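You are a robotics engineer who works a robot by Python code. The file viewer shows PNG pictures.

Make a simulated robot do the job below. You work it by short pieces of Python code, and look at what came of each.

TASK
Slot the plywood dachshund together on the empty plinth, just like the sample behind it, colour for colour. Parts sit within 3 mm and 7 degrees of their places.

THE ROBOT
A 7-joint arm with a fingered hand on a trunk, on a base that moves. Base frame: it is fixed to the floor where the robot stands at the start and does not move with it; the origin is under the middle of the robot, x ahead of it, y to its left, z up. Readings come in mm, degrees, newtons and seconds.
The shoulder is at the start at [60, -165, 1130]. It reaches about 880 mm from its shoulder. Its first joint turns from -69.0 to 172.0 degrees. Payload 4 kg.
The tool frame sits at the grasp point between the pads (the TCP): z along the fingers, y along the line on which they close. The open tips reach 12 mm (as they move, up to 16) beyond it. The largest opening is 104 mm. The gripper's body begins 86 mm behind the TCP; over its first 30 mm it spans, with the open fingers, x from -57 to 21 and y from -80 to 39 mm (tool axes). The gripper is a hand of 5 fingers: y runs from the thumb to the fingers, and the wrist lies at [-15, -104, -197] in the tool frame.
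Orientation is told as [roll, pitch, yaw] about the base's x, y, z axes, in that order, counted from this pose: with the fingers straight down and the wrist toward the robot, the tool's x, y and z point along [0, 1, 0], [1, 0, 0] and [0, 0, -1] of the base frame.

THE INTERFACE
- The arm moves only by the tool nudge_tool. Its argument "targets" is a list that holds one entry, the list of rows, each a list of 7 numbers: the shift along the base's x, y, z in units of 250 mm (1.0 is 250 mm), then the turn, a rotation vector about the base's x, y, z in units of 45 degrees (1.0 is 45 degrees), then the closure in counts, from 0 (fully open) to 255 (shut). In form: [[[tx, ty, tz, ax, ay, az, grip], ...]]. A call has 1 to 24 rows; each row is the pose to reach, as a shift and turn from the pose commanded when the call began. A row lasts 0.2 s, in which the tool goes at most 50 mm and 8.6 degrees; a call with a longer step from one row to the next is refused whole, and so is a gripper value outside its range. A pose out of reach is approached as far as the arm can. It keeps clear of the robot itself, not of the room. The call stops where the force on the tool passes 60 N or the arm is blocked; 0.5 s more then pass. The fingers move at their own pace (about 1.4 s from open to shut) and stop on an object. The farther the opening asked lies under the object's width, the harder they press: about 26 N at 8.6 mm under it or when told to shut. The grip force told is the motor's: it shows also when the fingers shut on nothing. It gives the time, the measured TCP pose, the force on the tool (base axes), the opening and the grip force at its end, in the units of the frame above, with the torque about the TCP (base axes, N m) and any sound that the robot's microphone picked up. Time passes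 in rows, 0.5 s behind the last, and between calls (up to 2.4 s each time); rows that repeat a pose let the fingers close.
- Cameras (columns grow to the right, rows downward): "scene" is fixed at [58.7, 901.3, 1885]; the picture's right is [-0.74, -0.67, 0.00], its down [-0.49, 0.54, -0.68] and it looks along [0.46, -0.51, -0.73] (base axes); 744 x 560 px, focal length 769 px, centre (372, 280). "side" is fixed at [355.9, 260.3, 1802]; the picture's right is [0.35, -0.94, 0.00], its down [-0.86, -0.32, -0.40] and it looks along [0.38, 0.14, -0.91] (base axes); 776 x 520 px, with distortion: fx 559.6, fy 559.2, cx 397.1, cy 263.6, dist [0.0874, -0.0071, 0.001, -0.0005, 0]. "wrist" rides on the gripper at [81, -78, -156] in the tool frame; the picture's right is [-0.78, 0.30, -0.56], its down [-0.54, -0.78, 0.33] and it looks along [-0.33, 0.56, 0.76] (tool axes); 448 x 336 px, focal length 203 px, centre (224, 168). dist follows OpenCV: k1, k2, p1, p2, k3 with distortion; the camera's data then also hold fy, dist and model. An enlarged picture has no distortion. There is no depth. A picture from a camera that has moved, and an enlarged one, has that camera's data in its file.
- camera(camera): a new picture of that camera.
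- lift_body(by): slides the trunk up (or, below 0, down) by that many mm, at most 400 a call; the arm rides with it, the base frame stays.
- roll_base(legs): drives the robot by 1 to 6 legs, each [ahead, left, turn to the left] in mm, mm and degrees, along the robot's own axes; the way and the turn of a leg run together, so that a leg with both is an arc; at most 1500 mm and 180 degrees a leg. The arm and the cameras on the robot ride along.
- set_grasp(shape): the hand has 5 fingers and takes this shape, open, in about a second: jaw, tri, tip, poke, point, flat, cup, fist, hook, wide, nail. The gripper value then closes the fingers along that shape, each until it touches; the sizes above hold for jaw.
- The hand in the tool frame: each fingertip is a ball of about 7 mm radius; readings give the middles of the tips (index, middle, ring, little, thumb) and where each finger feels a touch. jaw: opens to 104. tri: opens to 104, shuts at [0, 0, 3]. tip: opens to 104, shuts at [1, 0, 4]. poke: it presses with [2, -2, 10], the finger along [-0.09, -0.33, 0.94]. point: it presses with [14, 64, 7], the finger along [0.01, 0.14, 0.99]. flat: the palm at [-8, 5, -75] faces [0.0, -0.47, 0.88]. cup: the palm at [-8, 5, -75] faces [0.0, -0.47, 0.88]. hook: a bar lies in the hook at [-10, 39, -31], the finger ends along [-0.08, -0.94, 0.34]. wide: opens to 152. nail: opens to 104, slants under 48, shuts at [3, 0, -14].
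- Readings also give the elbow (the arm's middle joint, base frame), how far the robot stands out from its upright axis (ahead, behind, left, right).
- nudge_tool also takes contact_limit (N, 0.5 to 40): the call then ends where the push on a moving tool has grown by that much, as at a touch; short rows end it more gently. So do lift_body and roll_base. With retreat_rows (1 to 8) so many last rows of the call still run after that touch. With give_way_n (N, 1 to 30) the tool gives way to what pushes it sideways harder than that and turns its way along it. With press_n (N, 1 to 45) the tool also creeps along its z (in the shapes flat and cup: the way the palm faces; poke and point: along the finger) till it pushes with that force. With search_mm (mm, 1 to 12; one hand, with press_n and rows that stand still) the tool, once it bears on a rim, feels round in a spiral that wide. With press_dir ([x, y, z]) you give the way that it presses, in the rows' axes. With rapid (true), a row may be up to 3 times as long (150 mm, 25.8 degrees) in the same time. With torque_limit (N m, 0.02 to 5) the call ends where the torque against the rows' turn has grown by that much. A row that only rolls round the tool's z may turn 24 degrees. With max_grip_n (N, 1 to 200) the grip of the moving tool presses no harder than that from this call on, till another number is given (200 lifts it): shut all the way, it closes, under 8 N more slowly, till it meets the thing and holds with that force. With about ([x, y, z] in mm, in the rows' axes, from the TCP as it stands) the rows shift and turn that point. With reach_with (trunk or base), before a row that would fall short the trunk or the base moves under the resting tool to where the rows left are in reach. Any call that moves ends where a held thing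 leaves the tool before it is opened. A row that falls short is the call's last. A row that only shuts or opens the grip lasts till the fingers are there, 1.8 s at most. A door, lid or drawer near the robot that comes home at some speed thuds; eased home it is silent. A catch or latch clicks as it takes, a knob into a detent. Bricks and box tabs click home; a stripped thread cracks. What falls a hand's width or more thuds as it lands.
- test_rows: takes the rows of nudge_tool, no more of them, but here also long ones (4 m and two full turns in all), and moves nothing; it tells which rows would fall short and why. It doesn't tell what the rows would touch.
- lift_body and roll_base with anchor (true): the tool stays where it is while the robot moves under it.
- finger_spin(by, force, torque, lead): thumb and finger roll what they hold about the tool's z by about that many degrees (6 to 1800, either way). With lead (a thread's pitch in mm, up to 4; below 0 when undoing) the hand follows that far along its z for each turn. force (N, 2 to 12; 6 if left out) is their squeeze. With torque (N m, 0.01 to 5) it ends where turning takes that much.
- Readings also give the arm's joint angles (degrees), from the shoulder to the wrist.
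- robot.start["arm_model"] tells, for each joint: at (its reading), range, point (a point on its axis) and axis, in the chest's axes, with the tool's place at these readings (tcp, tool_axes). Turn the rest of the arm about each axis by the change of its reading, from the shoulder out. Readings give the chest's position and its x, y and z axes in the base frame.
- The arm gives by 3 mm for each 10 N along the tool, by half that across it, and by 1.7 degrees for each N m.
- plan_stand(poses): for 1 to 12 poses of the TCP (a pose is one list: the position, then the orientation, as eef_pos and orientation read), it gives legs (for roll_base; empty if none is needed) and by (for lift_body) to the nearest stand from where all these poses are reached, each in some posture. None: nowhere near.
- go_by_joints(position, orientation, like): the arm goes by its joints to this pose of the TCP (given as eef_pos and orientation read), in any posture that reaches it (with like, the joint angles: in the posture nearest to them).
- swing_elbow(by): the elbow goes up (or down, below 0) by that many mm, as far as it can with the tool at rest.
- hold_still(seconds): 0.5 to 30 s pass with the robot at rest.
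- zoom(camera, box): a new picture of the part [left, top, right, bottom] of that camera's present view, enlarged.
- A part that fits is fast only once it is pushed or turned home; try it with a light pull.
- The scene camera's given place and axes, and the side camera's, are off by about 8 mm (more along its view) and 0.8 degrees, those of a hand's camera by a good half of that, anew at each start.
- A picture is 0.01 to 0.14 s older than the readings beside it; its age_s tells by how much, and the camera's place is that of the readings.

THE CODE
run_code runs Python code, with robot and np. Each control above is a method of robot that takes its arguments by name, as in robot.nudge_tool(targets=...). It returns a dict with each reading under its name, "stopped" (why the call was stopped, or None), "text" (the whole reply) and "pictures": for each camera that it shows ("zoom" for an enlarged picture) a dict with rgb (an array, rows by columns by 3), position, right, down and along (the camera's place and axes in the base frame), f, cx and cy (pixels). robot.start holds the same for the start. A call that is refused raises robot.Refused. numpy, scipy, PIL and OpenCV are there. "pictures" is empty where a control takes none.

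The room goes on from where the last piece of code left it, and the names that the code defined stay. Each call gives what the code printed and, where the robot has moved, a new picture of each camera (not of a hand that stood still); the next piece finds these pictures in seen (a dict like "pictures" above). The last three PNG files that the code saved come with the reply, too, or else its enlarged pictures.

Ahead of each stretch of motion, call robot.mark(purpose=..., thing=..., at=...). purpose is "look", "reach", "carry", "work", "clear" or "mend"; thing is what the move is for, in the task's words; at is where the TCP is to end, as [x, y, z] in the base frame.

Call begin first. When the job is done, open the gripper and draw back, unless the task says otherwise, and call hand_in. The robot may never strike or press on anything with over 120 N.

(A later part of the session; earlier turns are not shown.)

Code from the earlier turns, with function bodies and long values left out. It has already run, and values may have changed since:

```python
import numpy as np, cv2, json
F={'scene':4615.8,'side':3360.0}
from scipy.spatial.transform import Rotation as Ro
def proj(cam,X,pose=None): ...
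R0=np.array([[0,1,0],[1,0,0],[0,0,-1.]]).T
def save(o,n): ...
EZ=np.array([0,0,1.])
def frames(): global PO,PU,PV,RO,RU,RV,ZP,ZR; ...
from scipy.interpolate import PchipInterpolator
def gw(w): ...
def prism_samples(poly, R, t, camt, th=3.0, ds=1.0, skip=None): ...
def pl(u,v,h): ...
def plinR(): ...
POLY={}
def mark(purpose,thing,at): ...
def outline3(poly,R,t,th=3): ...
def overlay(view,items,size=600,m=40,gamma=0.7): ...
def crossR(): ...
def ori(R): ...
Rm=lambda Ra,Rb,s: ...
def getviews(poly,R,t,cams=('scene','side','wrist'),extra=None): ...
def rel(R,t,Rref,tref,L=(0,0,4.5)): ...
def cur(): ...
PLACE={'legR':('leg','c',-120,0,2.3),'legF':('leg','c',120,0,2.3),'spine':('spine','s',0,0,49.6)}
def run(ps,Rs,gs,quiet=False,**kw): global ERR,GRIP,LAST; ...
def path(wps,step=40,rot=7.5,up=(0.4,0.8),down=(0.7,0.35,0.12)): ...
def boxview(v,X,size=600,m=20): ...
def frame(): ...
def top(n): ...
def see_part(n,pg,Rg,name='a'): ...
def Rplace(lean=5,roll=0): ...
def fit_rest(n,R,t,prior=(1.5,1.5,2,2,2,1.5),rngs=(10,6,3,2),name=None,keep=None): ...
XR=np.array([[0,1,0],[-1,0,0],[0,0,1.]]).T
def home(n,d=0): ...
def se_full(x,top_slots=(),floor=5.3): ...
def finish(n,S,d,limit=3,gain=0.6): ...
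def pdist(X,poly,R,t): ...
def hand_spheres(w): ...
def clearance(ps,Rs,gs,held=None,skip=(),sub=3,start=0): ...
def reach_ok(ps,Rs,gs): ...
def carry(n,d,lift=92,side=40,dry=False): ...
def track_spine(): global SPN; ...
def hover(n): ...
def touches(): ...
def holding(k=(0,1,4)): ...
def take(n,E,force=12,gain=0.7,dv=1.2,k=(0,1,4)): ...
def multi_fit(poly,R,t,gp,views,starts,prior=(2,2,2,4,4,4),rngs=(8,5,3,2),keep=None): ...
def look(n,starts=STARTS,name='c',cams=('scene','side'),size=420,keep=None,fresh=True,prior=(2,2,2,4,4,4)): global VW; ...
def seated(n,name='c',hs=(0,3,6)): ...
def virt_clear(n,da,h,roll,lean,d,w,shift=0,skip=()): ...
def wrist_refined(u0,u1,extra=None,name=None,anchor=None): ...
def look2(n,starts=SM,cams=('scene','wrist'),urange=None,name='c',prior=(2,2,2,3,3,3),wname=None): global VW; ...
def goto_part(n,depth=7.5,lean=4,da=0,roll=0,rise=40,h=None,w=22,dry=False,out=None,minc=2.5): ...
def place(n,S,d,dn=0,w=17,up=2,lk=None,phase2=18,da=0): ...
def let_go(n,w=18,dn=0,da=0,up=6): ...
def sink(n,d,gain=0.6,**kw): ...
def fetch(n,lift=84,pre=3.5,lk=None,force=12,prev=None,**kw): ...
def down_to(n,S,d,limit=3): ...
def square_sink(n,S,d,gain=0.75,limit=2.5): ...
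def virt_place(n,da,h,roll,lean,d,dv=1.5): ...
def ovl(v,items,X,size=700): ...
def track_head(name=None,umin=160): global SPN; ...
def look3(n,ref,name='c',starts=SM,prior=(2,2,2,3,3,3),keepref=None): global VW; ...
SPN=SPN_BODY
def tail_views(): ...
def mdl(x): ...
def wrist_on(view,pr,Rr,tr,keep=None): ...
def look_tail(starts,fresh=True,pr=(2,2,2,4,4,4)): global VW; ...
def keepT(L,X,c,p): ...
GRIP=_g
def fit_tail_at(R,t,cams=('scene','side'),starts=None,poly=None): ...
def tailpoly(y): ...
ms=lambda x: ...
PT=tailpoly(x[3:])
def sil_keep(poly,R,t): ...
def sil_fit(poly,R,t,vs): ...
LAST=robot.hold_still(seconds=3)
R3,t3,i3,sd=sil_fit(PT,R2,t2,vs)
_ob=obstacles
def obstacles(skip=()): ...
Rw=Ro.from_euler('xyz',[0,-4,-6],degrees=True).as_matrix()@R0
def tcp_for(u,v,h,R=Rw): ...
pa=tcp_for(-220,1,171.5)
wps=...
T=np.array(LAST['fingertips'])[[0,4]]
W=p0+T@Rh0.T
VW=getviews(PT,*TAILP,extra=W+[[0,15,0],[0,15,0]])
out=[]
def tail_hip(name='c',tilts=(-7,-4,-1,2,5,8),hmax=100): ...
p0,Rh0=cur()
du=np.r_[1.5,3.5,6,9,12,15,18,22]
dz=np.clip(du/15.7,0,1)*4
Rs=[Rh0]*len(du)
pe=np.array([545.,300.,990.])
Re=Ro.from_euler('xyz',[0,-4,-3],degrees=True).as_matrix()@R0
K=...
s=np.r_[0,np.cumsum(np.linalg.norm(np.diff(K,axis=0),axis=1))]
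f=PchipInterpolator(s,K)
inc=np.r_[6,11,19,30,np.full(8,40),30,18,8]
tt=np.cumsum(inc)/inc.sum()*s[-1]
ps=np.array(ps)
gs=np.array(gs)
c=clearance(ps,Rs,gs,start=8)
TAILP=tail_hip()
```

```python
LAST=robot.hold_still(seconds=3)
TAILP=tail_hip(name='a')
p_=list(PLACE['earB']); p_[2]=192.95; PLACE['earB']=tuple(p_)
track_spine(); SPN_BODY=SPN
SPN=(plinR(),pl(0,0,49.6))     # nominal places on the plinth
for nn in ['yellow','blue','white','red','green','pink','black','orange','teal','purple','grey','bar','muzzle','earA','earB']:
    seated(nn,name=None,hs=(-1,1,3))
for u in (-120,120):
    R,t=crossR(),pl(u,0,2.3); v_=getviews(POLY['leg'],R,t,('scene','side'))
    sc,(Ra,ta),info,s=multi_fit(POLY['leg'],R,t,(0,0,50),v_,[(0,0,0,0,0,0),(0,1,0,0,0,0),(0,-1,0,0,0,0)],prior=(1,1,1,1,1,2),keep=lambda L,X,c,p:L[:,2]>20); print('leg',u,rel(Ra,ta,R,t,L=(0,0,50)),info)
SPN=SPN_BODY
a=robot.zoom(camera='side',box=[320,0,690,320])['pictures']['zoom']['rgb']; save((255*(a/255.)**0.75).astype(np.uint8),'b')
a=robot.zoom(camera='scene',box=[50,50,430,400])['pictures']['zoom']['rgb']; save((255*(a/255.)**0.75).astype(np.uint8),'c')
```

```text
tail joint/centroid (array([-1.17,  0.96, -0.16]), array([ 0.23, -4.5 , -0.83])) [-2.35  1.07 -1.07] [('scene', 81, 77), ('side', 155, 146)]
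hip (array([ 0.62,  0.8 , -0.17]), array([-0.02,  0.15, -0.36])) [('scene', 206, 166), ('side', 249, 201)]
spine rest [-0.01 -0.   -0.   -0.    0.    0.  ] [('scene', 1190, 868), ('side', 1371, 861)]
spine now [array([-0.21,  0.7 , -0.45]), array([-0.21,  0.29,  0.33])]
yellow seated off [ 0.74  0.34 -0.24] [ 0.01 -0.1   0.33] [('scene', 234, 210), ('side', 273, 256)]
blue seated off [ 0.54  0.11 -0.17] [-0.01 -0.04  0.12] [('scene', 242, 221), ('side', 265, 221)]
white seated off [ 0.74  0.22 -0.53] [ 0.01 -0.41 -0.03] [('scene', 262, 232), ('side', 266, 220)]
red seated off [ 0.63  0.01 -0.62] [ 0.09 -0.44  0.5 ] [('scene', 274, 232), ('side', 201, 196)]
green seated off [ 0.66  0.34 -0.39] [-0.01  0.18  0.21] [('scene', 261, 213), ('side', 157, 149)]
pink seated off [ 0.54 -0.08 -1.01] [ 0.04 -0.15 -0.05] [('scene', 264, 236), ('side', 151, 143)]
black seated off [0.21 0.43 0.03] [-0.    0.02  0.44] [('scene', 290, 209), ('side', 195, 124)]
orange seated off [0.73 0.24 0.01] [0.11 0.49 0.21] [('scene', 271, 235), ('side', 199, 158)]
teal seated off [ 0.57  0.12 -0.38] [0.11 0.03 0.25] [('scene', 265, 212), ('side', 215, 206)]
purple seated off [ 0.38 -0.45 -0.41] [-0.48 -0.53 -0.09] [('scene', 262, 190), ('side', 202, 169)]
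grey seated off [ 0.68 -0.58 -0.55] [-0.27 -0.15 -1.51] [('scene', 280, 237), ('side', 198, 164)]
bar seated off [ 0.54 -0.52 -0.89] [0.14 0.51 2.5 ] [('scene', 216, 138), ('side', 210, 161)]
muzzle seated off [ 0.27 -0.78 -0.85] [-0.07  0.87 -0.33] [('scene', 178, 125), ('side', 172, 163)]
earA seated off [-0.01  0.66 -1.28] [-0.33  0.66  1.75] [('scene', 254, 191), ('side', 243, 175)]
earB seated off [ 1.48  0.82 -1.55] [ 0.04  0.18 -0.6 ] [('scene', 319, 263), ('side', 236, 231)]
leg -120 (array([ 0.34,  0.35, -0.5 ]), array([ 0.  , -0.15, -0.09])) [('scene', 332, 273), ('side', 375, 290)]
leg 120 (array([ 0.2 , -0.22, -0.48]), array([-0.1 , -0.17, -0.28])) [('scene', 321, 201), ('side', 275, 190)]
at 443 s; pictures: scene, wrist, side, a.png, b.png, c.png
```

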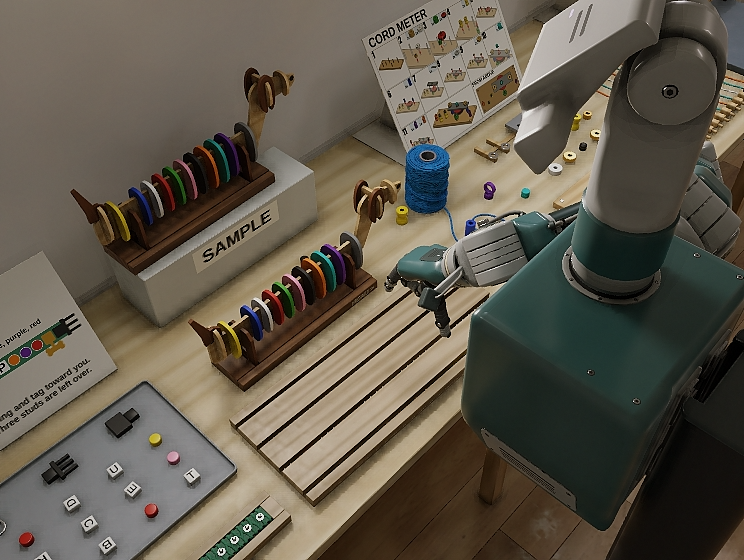

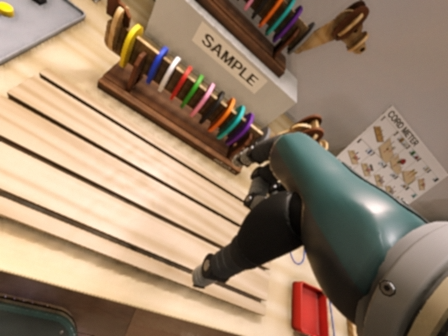

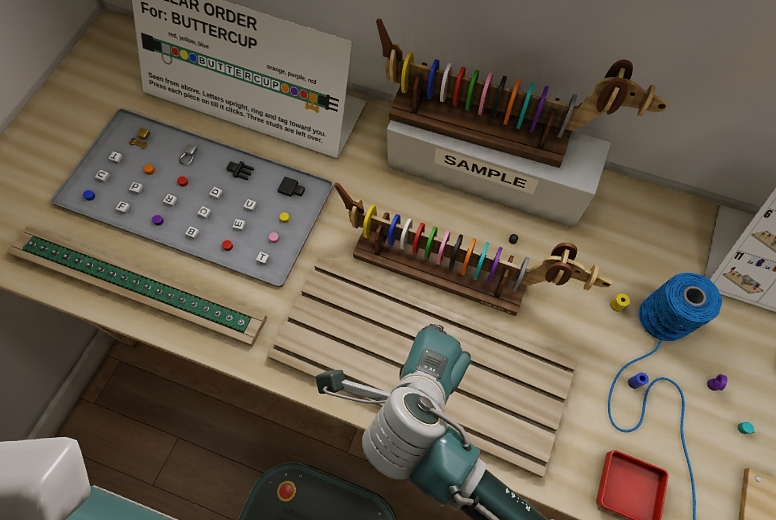

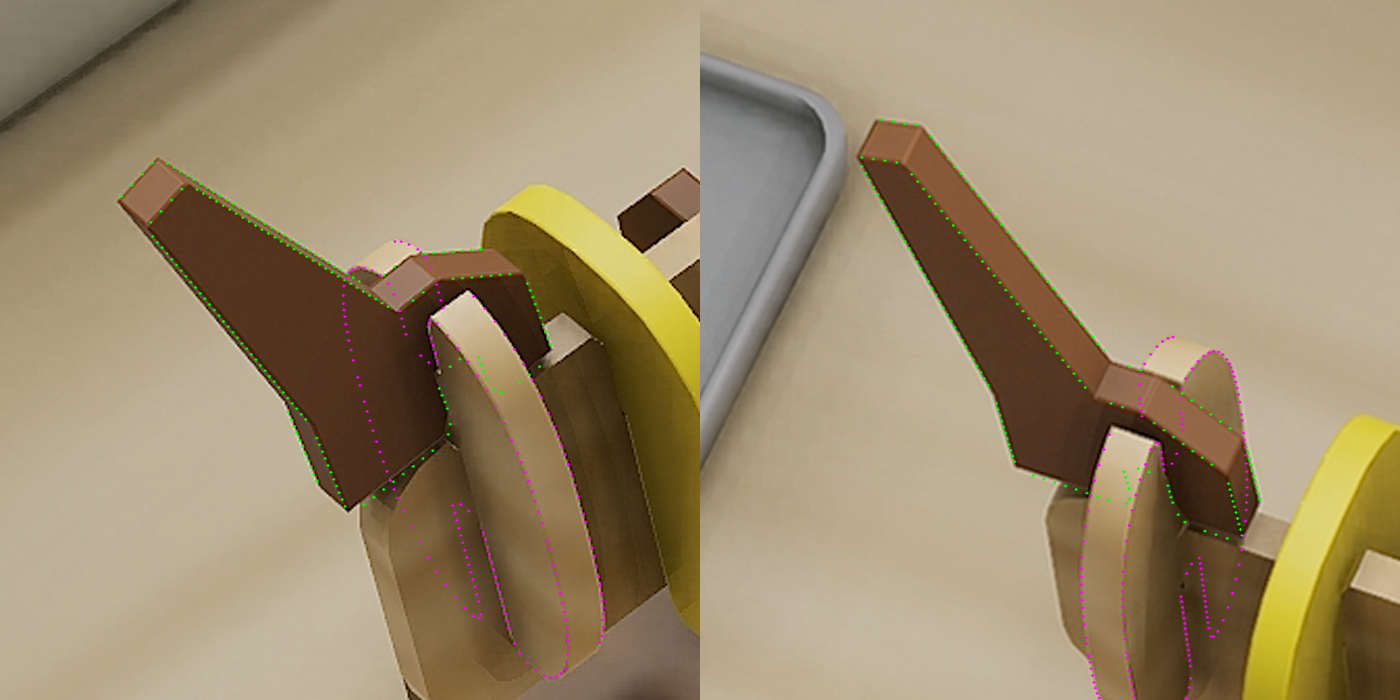

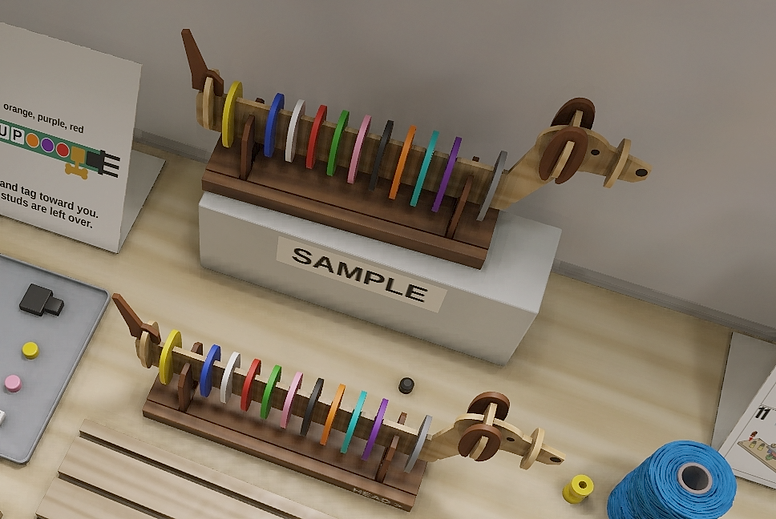

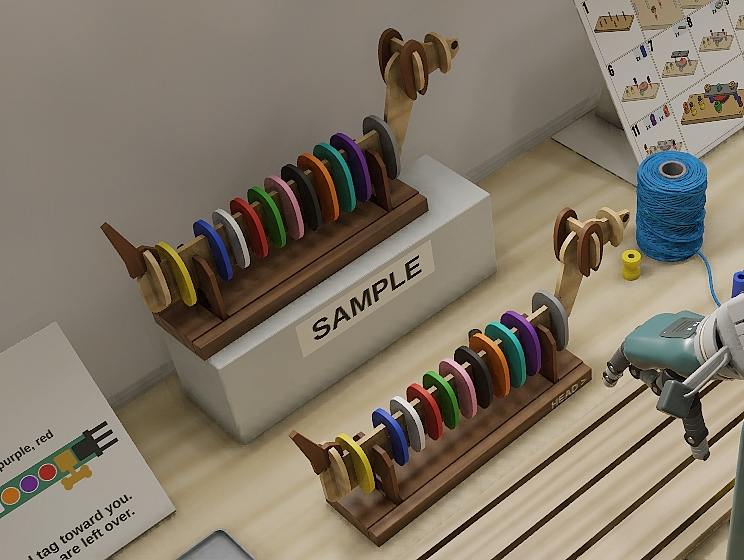

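Request:
hand_in()

```text
Handed in.
```

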